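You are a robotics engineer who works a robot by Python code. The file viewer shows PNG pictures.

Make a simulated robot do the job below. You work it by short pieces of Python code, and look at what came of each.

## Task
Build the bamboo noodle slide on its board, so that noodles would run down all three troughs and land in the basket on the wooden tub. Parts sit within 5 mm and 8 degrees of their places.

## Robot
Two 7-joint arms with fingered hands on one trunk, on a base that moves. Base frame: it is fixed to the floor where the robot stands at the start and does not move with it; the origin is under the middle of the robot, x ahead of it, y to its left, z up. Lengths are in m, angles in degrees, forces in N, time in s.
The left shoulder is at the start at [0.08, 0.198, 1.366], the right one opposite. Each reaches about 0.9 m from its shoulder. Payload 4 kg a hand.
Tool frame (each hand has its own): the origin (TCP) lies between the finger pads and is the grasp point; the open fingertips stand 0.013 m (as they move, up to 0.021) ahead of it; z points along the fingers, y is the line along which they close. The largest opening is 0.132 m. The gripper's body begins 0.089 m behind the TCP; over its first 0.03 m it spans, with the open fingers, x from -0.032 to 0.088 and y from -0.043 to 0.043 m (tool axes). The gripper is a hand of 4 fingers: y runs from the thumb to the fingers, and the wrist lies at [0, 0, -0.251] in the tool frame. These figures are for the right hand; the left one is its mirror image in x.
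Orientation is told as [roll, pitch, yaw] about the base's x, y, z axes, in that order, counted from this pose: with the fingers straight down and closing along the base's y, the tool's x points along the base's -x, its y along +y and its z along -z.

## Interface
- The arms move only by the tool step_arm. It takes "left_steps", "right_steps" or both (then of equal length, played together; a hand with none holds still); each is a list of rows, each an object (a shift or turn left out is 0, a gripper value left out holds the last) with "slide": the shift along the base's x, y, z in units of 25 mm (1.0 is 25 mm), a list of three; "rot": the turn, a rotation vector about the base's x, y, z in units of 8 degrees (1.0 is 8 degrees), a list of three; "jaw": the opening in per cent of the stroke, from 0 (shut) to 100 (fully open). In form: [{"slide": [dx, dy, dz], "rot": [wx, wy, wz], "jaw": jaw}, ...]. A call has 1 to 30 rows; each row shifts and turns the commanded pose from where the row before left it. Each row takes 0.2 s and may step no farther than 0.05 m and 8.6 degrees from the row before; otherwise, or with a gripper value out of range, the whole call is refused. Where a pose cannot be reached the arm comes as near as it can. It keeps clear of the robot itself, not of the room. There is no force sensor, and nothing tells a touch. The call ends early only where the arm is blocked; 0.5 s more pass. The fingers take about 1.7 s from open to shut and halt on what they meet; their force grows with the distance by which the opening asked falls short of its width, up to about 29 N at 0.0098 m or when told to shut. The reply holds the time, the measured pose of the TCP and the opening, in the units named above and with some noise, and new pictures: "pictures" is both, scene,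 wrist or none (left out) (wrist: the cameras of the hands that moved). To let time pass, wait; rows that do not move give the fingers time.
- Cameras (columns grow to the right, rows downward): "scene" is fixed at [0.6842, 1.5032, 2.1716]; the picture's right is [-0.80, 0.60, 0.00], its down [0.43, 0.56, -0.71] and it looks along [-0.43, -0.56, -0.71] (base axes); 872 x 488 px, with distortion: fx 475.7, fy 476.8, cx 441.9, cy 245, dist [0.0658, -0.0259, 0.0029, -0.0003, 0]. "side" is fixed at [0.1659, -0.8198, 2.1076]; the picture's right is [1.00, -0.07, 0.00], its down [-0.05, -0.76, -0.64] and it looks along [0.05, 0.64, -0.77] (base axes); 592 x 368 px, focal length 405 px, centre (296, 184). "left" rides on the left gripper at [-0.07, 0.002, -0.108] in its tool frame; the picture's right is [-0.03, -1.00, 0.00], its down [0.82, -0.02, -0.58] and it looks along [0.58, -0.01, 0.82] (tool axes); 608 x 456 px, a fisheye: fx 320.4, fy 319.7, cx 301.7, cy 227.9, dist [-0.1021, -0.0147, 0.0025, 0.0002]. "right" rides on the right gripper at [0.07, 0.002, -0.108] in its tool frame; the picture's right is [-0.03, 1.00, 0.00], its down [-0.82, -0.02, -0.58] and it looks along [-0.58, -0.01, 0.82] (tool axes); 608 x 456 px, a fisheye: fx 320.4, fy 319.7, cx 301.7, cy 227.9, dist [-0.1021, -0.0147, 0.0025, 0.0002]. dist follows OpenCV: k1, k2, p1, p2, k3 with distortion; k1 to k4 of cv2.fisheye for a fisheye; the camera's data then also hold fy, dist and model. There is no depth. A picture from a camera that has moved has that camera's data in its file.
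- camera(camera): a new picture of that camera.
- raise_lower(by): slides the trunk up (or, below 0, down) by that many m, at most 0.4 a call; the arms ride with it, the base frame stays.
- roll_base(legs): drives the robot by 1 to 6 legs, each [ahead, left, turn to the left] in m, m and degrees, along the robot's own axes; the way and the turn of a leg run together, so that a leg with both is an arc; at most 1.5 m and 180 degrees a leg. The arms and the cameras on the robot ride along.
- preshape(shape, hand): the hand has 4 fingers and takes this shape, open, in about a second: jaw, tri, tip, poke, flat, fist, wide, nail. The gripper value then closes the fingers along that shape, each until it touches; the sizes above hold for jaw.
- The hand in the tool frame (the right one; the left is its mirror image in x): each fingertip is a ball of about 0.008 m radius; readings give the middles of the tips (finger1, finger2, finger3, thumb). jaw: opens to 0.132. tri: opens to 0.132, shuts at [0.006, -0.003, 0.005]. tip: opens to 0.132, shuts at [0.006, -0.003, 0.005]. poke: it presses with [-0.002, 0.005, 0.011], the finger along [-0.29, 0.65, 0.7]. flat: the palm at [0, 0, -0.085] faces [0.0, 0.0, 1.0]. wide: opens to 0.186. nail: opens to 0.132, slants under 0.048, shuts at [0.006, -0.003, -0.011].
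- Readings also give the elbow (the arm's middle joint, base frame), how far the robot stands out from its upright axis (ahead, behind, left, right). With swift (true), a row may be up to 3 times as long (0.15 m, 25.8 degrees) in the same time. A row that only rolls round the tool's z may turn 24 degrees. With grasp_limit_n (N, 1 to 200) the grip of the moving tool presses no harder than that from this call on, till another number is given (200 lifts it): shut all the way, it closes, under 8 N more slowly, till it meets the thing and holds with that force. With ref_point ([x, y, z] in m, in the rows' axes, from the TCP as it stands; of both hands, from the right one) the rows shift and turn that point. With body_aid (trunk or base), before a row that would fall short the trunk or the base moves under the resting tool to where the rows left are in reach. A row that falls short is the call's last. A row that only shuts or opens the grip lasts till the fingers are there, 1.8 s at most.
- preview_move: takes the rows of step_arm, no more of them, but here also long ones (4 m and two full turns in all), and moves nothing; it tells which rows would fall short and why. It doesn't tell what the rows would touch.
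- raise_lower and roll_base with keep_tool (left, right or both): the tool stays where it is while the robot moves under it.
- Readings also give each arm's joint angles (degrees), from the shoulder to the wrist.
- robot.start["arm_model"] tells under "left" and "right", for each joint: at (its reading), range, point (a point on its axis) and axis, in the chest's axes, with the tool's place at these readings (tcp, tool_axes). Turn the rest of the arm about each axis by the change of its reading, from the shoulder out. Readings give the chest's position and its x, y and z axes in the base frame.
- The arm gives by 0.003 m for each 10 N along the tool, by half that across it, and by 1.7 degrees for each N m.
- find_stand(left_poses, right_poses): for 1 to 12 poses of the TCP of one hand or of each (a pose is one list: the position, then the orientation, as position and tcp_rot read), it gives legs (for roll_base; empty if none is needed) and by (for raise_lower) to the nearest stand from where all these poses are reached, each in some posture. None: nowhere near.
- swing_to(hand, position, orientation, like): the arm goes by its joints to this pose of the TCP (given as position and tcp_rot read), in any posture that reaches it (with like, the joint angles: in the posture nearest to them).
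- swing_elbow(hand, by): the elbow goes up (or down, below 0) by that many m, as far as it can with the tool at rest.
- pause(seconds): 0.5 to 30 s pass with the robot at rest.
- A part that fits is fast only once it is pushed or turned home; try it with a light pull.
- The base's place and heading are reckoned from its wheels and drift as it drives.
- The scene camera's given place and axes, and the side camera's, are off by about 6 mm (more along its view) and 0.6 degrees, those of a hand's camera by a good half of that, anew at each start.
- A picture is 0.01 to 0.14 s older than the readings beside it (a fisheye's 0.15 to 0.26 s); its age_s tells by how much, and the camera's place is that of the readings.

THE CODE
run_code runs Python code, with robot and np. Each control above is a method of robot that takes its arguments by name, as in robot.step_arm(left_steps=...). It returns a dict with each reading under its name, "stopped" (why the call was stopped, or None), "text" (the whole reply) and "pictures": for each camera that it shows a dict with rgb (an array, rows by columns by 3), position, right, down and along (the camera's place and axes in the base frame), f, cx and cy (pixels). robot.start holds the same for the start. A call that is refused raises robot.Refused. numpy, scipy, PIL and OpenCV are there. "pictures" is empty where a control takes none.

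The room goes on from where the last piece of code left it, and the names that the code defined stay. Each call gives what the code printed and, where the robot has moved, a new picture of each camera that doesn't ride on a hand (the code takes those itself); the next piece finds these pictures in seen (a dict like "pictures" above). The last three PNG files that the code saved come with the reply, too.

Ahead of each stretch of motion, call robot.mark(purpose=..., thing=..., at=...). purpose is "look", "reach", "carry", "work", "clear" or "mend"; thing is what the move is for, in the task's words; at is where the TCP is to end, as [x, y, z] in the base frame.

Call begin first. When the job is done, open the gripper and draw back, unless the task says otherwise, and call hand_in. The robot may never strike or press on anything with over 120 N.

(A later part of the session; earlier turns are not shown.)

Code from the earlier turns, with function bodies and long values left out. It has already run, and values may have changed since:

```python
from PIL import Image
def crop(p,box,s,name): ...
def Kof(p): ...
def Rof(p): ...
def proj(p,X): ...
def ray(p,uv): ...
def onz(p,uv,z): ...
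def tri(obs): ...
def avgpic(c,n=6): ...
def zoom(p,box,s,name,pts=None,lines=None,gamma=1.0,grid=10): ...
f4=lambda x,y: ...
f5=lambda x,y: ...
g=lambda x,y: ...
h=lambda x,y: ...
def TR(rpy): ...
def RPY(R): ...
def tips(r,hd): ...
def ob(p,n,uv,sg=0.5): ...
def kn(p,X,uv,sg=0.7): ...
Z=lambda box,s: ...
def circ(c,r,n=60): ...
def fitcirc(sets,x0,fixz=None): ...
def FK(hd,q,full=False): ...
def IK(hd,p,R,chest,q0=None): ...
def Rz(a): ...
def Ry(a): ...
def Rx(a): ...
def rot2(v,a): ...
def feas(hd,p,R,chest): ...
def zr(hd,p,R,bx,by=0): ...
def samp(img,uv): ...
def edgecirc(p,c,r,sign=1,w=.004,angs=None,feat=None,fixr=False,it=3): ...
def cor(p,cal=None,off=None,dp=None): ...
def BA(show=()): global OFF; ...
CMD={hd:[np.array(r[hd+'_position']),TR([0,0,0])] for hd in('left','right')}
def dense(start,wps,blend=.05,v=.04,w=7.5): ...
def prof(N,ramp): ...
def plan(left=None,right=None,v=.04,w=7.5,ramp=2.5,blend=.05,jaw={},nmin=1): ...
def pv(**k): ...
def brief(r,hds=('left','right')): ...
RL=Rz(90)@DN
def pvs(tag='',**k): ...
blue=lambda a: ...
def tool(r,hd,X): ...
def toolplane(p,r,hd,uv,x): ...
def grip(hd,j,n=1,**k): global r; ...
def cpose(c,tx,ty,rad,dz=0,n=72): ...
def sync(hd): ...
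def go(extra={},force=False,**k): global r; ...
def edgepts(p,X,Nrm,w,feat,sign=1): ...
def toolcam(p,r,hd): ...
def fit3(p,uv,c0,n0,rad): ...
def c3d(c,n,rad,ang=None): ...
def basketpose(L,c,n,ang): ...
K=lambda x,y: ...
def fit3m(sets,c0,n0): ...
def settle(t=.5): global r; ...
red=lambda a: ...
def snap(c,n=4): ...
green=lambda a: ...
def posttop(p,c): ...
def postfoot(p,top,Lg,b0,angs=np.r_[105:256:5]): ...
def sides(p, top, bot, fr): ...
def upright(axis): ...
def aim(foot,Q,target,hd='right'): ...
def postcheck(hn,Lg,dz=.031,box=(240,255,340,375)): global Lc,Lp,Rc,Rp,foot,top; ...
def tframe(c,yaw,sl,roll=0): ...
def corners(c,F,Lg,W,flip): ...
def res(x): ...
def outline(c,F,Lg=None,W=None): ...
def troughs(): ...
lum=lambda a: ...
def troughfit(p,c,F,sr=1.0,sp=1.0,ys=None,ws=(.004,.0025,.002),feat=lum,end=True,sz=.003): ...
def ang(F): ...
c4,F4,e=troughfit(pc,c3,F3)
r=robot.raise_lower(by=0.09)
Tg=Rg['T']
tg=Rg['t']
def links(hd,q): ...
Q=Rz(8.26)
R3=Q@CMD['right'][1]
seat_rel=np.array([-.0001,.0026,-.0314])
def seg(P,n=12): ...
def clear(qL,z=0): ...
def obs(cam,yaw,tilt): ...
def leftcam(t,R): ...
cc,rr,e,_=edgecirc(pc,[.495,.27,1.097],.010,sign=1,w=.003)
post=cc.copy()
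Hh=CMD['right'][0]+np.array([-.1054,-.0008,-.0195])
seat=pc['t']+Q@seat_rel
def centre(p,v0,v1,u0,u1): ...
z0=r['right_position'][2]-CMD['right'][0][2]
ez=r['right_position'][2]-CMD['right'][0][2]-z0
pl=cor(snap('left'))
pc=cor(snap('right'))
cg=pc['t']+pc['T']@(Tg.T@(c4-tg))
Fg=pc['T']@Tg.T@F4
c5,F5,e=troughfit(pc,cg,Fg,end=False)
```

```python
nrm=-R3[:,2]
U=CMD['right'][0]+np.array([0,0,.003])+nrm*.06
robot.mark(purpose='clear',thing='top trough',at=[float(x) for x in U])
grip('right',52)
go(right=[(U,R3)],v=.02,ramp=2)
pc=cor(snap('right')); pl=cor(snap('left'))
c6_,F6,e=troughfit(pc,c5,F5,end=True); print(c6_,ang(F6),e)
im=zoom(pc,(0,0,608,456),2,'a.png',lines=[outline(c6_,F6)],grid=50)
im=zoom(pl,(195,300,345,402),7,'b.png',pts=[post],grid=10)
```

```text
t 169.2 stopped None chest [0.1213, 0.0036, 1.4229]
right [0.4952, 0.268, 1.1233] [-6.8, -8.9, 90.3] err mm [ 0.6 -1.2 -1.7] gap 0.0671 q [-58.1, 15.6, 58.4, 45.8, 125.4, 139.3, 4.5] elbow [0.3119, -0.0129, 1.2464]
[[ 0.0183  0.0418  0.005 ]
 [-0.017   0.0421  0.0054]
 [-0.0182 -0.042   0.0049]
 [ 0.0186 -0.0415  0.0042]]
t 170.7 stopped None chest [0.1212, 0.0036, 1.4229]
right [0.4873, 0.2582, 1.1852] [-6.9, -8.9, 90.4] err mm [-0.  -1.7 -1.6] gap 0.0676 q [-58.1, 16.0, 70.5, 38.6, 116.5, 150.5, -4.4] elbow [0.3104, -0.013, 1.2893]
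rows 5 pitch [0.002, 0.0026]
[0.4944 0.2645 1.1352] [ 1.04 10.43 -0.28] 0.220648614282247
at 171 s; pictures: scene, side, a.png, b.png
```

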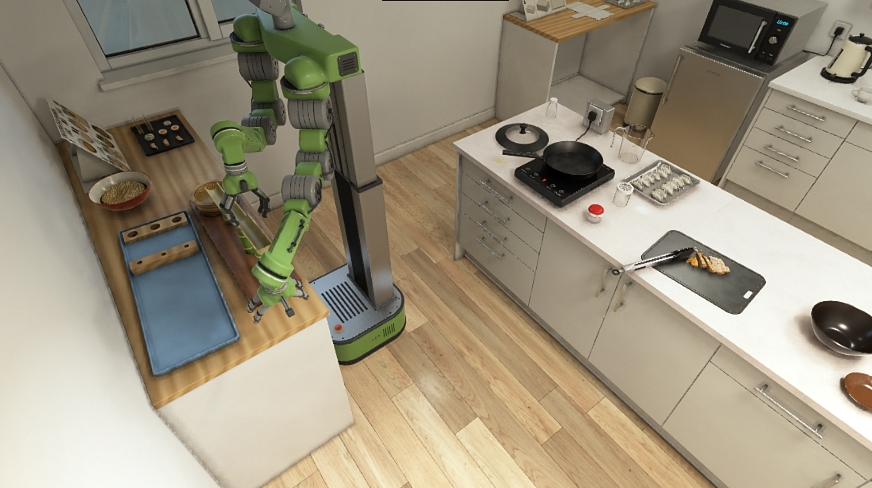

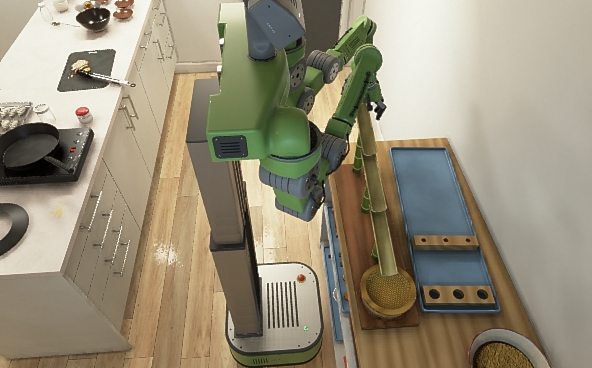

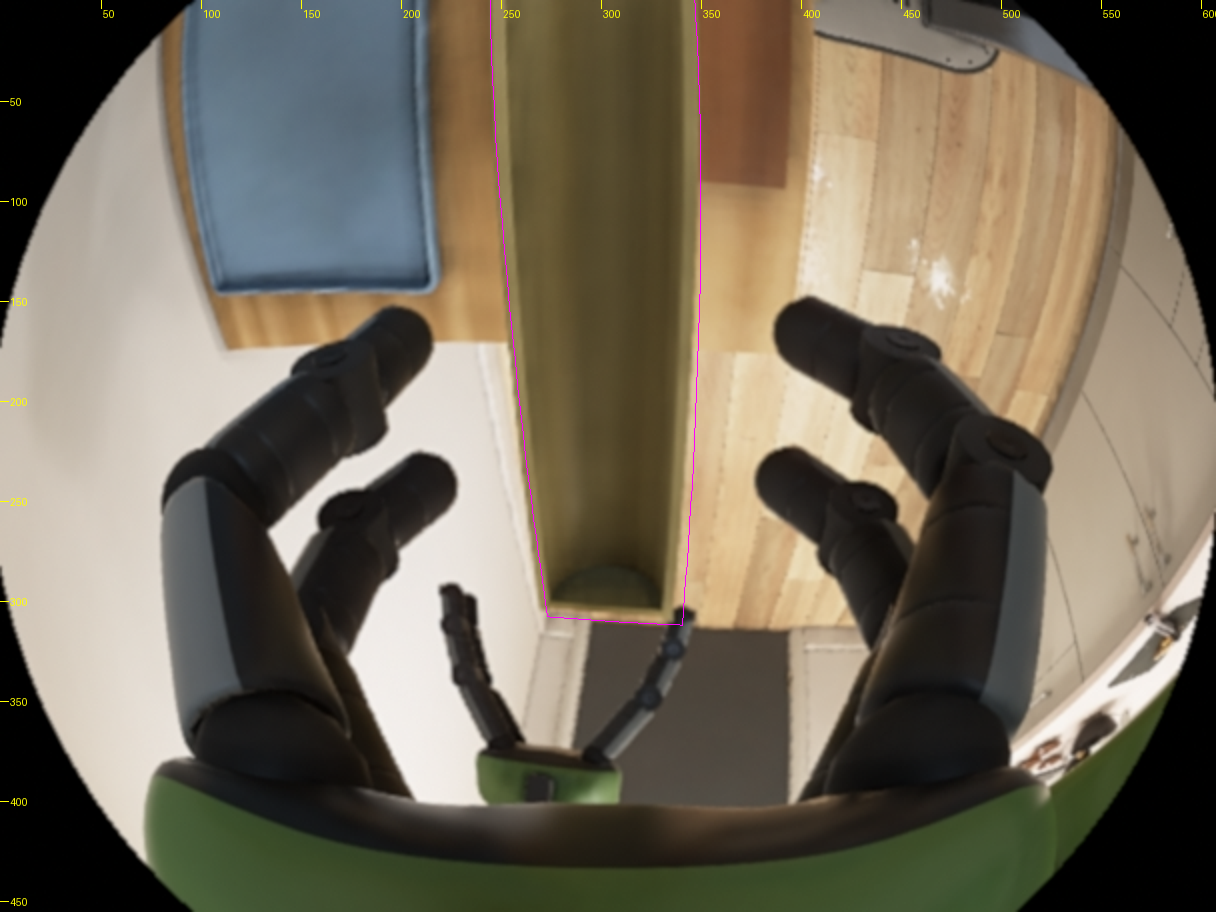

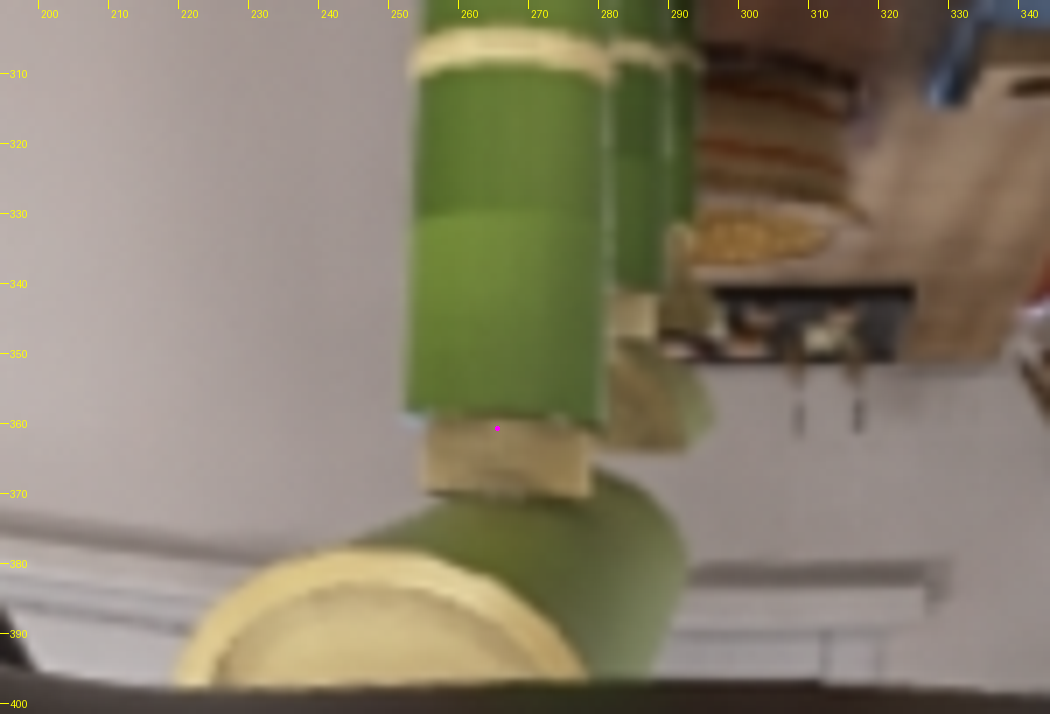

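```python
RE=Rz(14)@Rx(19)@Ry(-7)@RL; E_=np.array([.645,-.25,1.18])
W=[((.57,.10,1.215),None,.12),(E_,RE)]
pvs(right=W,v=.04)
robot.mark(purpose='clear',thing='top trough',at=[float(x) for x in E_])
go(right=W,v=.04,jaw={'right':lambda f:52+48*min(1,f*2)})
settle()
pc=cor(snap('right')); pl=cor(snap('left')); Rend=pc; Lend=pl
CS=[np.array(x) for x in [(0.4958,-0.1335,1.011),(0.496,0.067,1.072),(0.4946,0.266,1.134)]]
F0=tframe(0,0,9)
fits=[troughfit(pc,c_,F0,end=False,sp=.5,sr=.5) for c_ in CS]
for f in fits: print(f[0],ang(f[1]),f[2])
im=zoom(pc,(0,0,608,456),2,'a.png',grid=50)
im=zoom(pc,(0,0,608,456),2,'b.png',lines=[outline(c_,F0) for c_ in CS],grid=50)
```

```text
rows 16 ['(row 7: joint 3, 6 at its end (1 is at the shoulder); short by 0.02 m and 1.0 degrees; no clear posture reaches the last pose from here; it does with ']
Traceback (most recent call last):
  File "code91", line 5, in <module>
    go(right=W,v=.04,jaw={'right':lambda f:52+48*min(1,f*2)})
    ~~^^^^^^^^^^^^^^^^^^^^^^^^^^^^^^^^^^^^^^^^^^^^^^^^^^^^^^^
  File "code26", line 8, in go
    if 'short' in t and not force: raise RuntimeError(t)
                                   ^^^^^^^^^^^^^^^^^^^^^
RuntimeError: right hand would fall short: row 7, 8, 9, 10, 11, 12, 14 (row 7: joint 3, 6 at its end (1 is at the shoulder); short by 0.028 m and 1.0 degrees; no clear posture reaches the last pose from here; it does with the base 0.0 m ahead and 0.1 to the left; it does with the tool turned by [3.0, -14.0, -5.0] degrees about the base axes; with body_aid the robot looks for a place from which the rows are in reach)
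right fingertips at the last pose, as now bent (base frame): [[0.609, -0.274, 1.163], [0.601, -0.241, 1.175], [0.682, -0.224, 1.184], [0.69, -0.257, 1.172]]
at 171 s; pictures: scene, side
```

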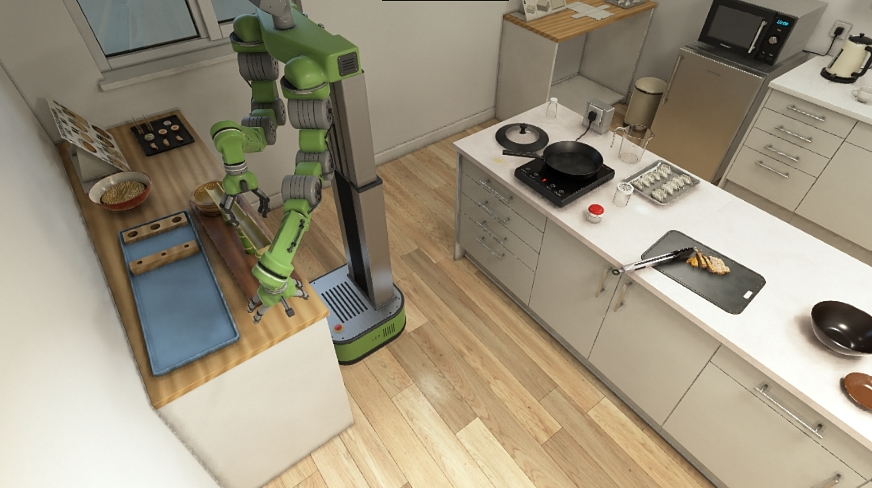

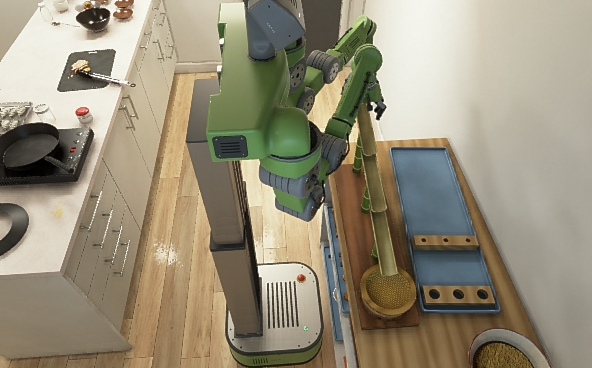

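```python
for via,E_,RE in [((.62,.13,1.20),(.68,-.24,1.16),Rz(16)@Rx(19)@Ry(-10)@RL),((.63,.13,1.20),(.68,-.24,1.17),Rz(16)@Rx(19)@Ry(-16)@RL),((.64,.13,1.20),(.70,-.22,1.17),Rz(18)@Rx(19)@Ry(-12)@RL)]:
    pvs(right=[(via,Rz(3)@Rx(11)@Ry(-11)@RL,.12),(E_,RE)],v=.04)
    q=dict(pc); M=RE@pc['T'].T; q['position']=np.array(E_)+M@(pc['position']-pc['t'])
    for k in('right','down','along'): q[k]=M@pc[k]
    print(proj(q,[[.495,-.275,.94],[.495,-.255,.99],[.495,-.01,1.03],[.495,.19,1.09],[.495,.39,1.15]]).round(0).tolist())
```

```text
rows 16 ['every row is in reach']
[[505.0, 82.0], [515.0, 119.0], [417.0, 270.0], [362.0, 345.0], [328.0, 385.0]]
 rows 17 ['every row is in reach']
[[524.0, 87.0], [532.0, 123.0], [433.0, 271.0], [374.0, 344.0], [338.0, 383.0]]
 rows 16 ['every row is in reach']
[[526.0, 83.0], [535.0, 118.0], [434.0, 263.0], [372.0, 340.0], [332.0, 381.0]]
at 171 s; pictures: scene, side
```

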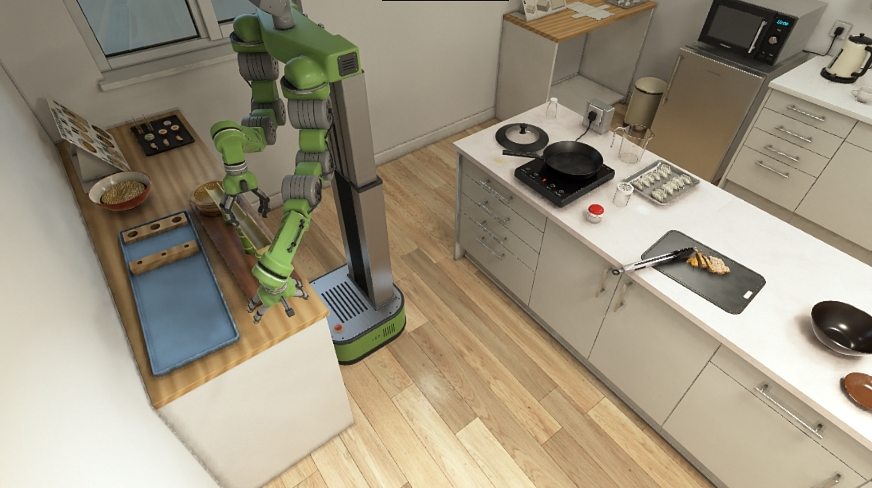

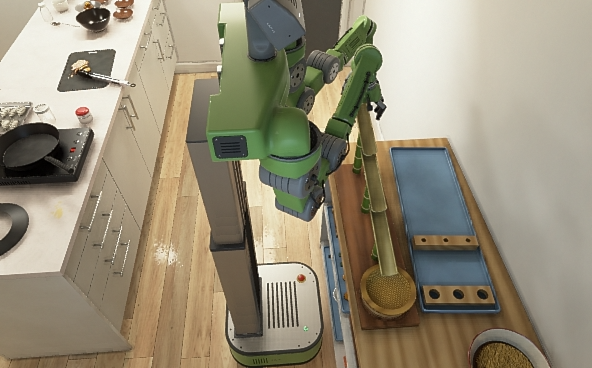

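```python
E_=np.array([.67,-.24,1.16]); RE=Rz(28)@Rx(19)@Ry(-6)@RL
W=[((.62,.13,1.205),Rz(5)@Rx(11)@Ry(-11)@RL,.12),(E_,RE)]
t=robot.preview_move(**plan(right=W,v=.04)[0])['text']
if 'short' in t:
    print('fallback'); E_=np.array([.68,-.24,1.16]); RE=Rz(16)@Rx(19)@Ry(-10)@RL; W=[((.62,.13,1.20),Rz(3)@Rx(11)@Ry(-11)@RL,.12),(E_,RE)]
robot.mark(purpose='clear',thing='top trough',at=[float(x) for x in E_])
go(right=W,v=.04,jaw={'right':lambda f:52+48*min(1,f*1.6)})
settle()
pc=cor(snap('right')); pl=cor(snap('left')); Rend=pc; Lend=pl
CS=[np.array(x) for x in [(0.4958,-0.1335,1.011),(0.496,0.067,1.072),(0.4946,0.266,1.134)]]
F0=tframe(0,0,9)
im=zoom(pc,(0,0,608,456),2,'a.png',grid=50)
im=zoom(pc,(0,0,608,456),2,'b.png',lines=[outline(c_,F0) for c_ in CS],grid=50)
im=zoom(pl,(0,0,608,456),2,'c.png',grid=50)
```

```text
t 174.8 stopped None chest [0.1216, 0.0017, 1.4211]
right [0.6705, -0.2399, 1.156] [-5.9, -19.0, 118.1] err mm [ 0.5  0.1 -4. ] gap 0.1316 q [14.8, 15.0, 85.0, 9.8, 129.9, 159.8, -104.2] elbow [0.3939, -0.2485, 1.3227]
rows 16 pitch [0.0026, 0.0008]
at 175 s; pictures: scene, side, a.png, b.png, c.png
```

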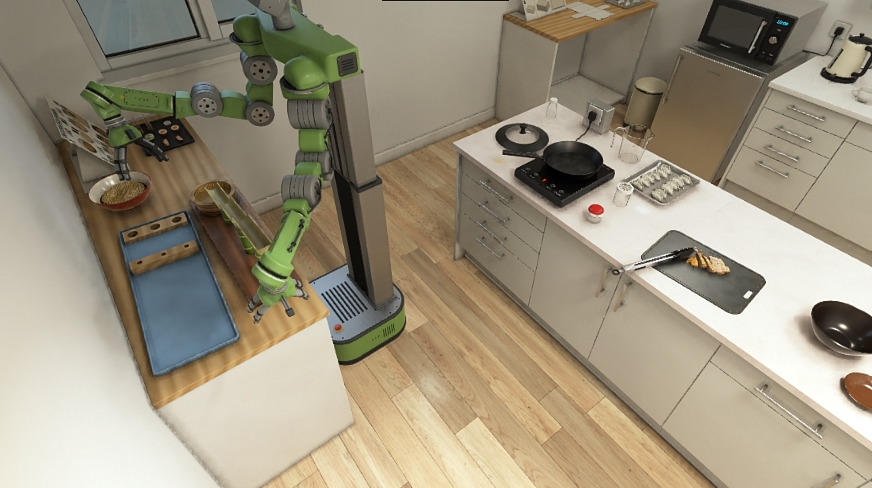

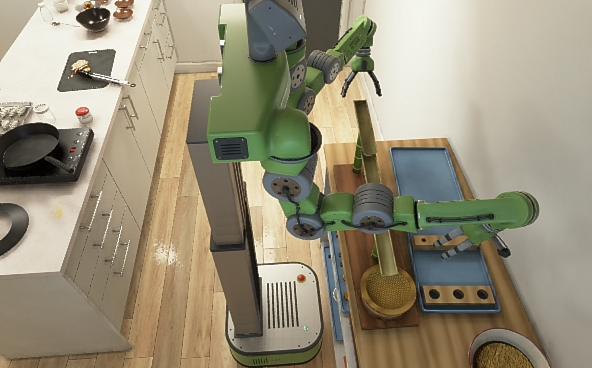

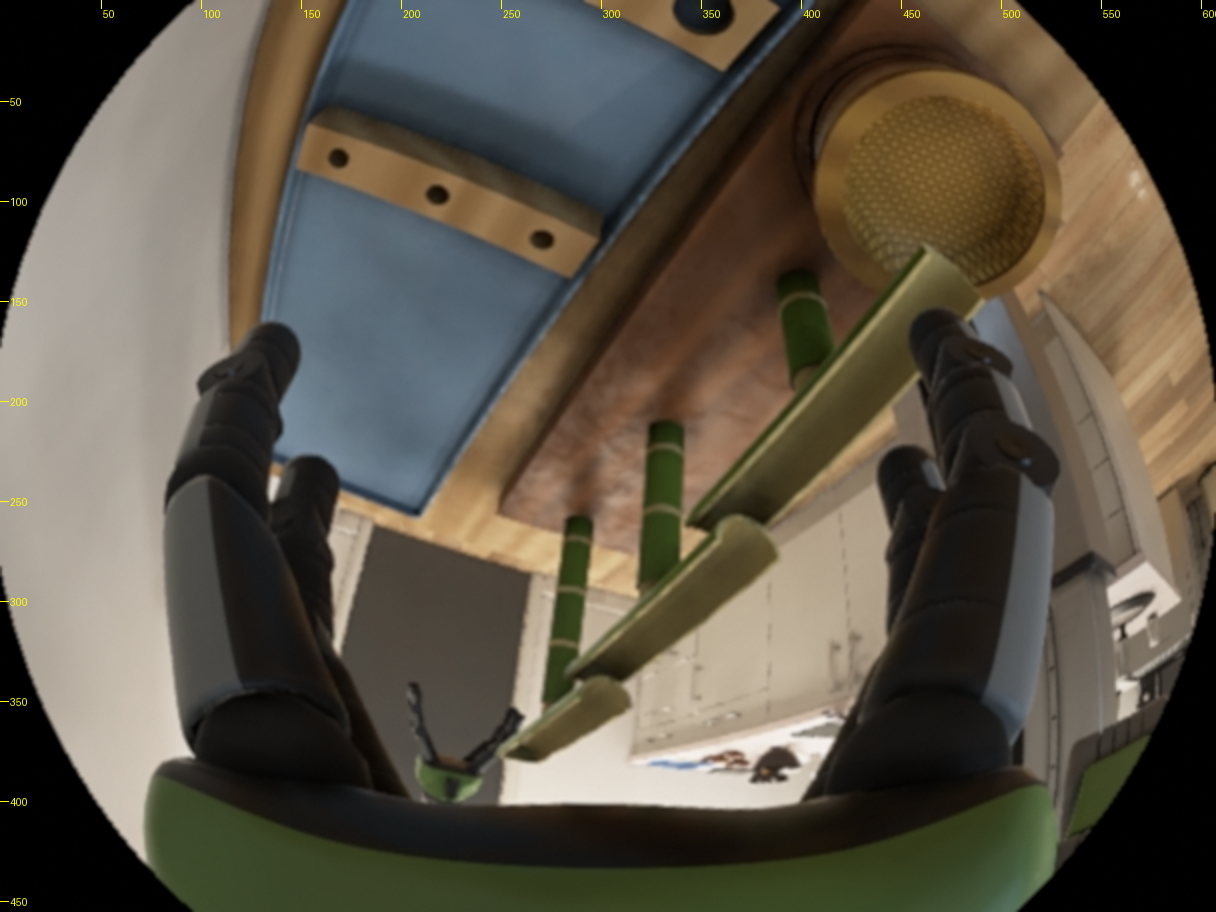

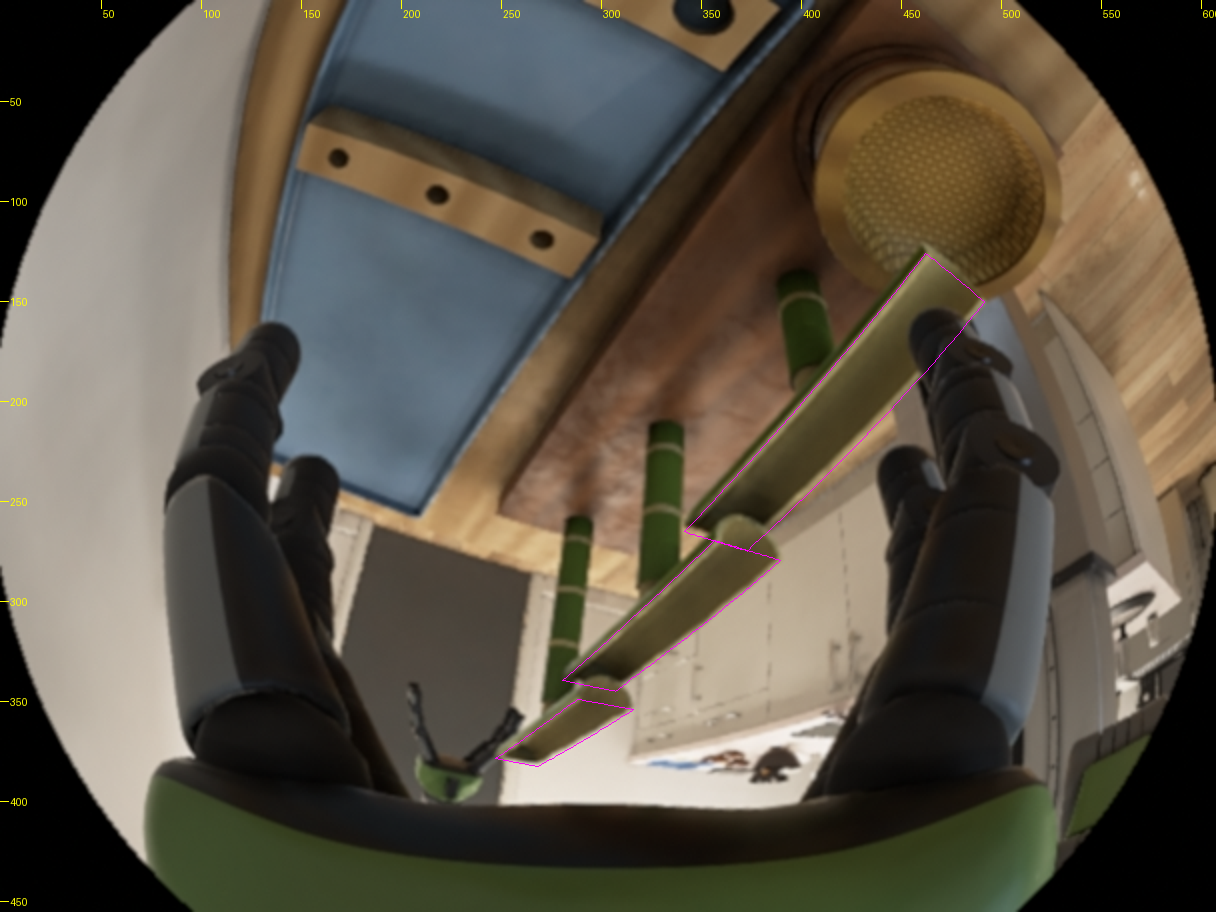

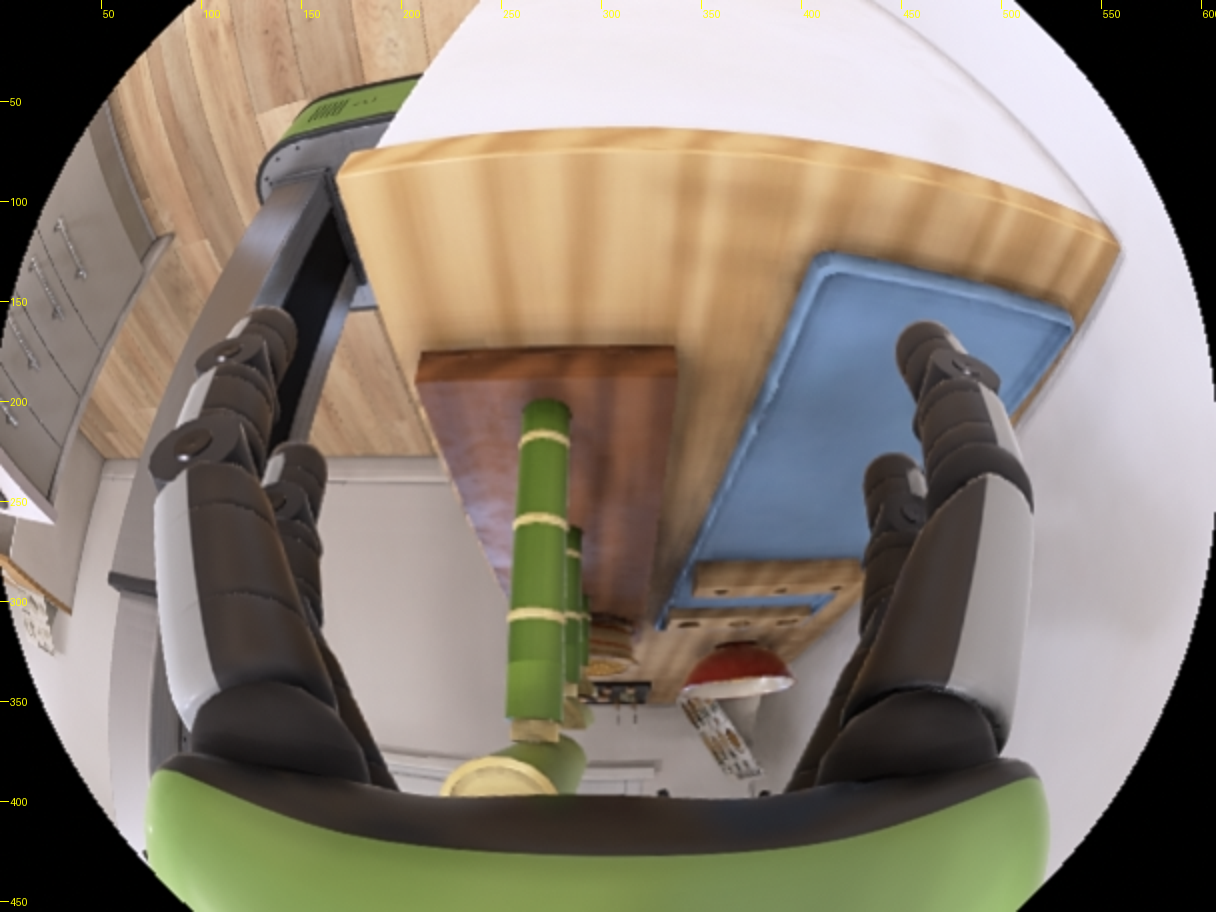

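```python
ps=cor(snap('side',6)); pe=cor(snap('scene',6))
L=[outline(c_,F0) for c_ in CS]
a=zoom(ps,(325,90,435,335),4,None,grid=0); b=zoom(ps,(325,90,435,335),4,None,lines=L,grid=0)
im=Image.new('RGB',(a.width*2,a.height)); im.paste(a,(0,0)); im.paste(b,(a.width,0)); im.save('a.png')
zoom(pe,(175,165,315,300),7,'b.png',grid=0)
zoom(pc,(235,235,405,395),6,'c.png',grid=0,gamma=.8)
print(r['left_position'],r['left_finger_gap'],r['right_position'],r['right_finger_gap'])
```

```text
[0.5378, 0.5339, 1.0685] 0.1319 [0.6705, -0.2398, 1.1562] 0.1316
at 175 s; pictures: a.png, b.png, c.png
```

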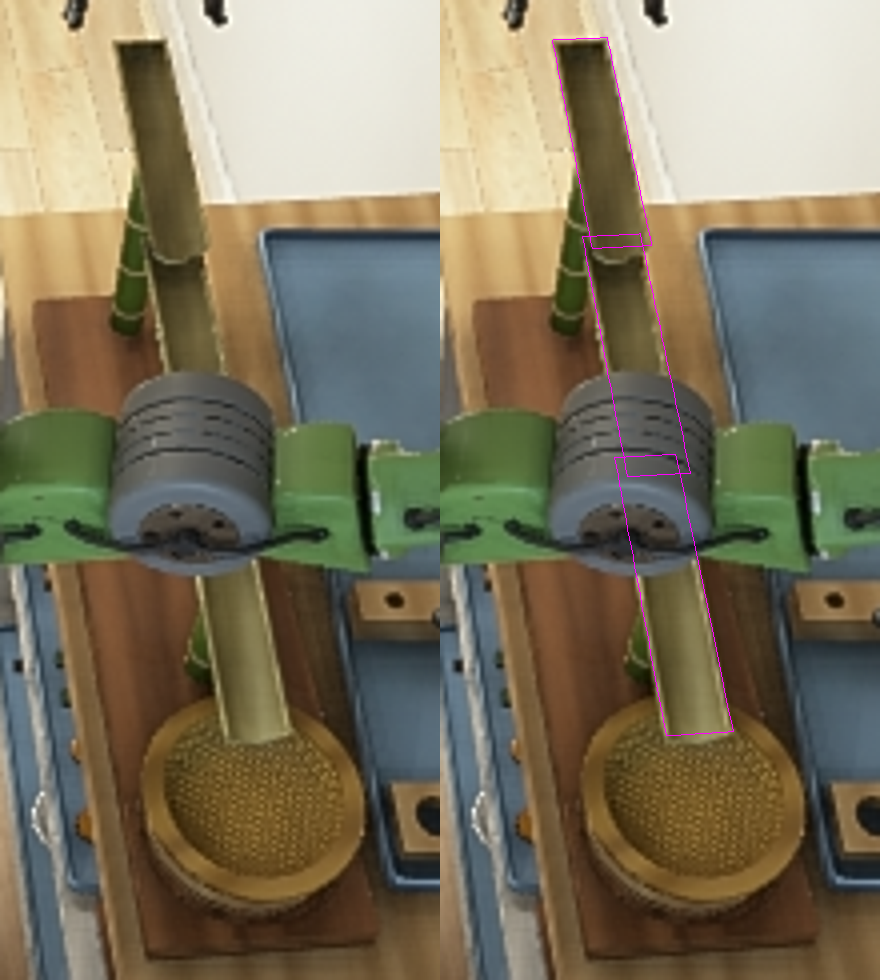

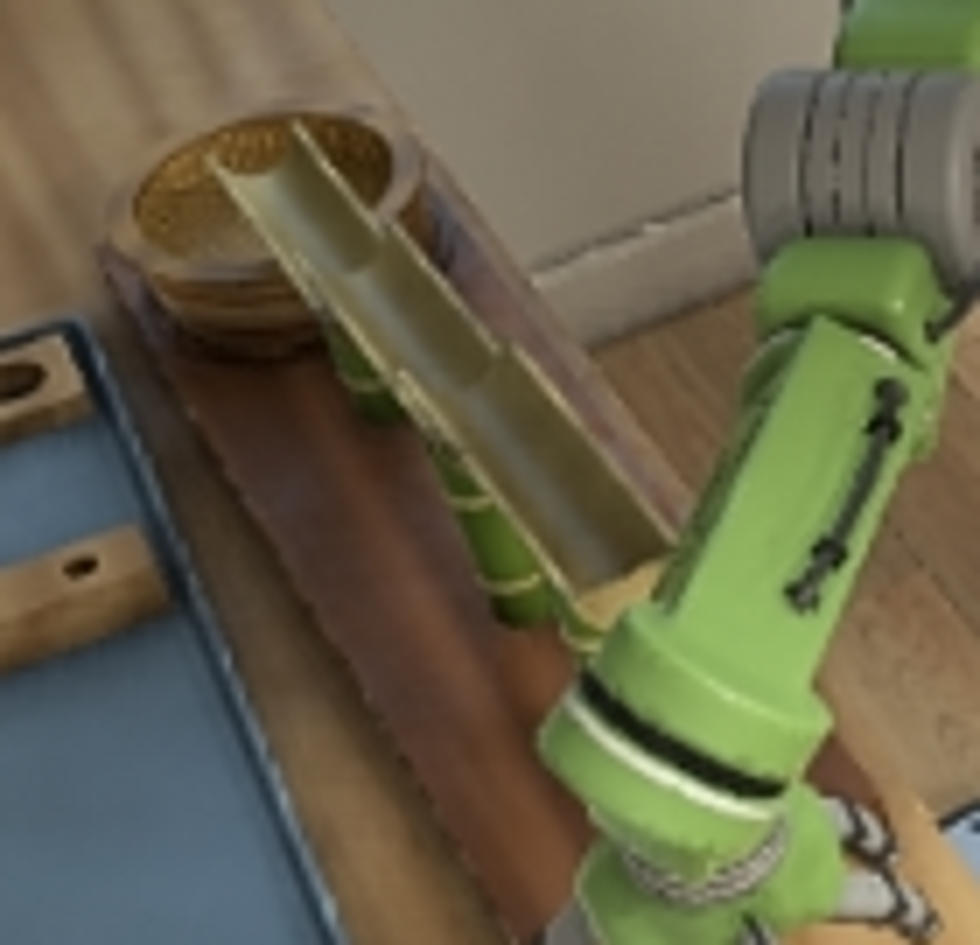

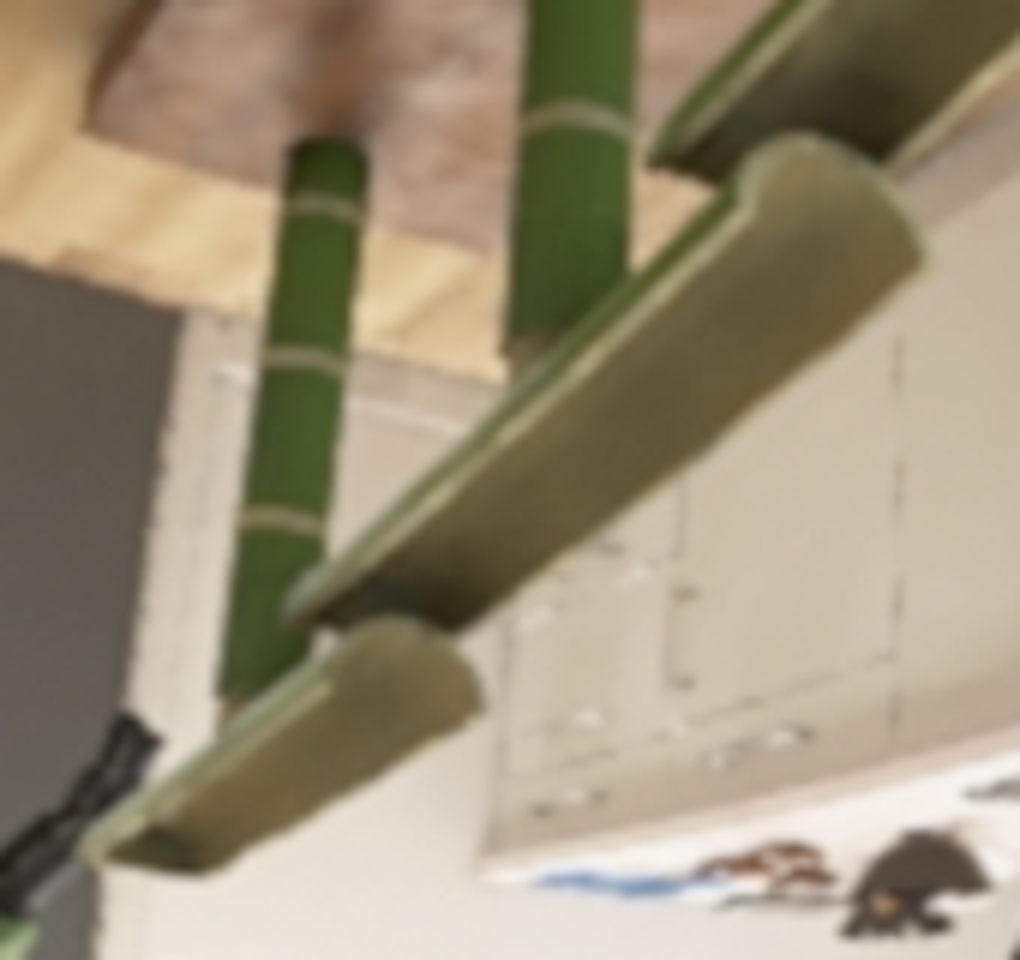

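Request:
hand_in()

```text
Handed in.
```

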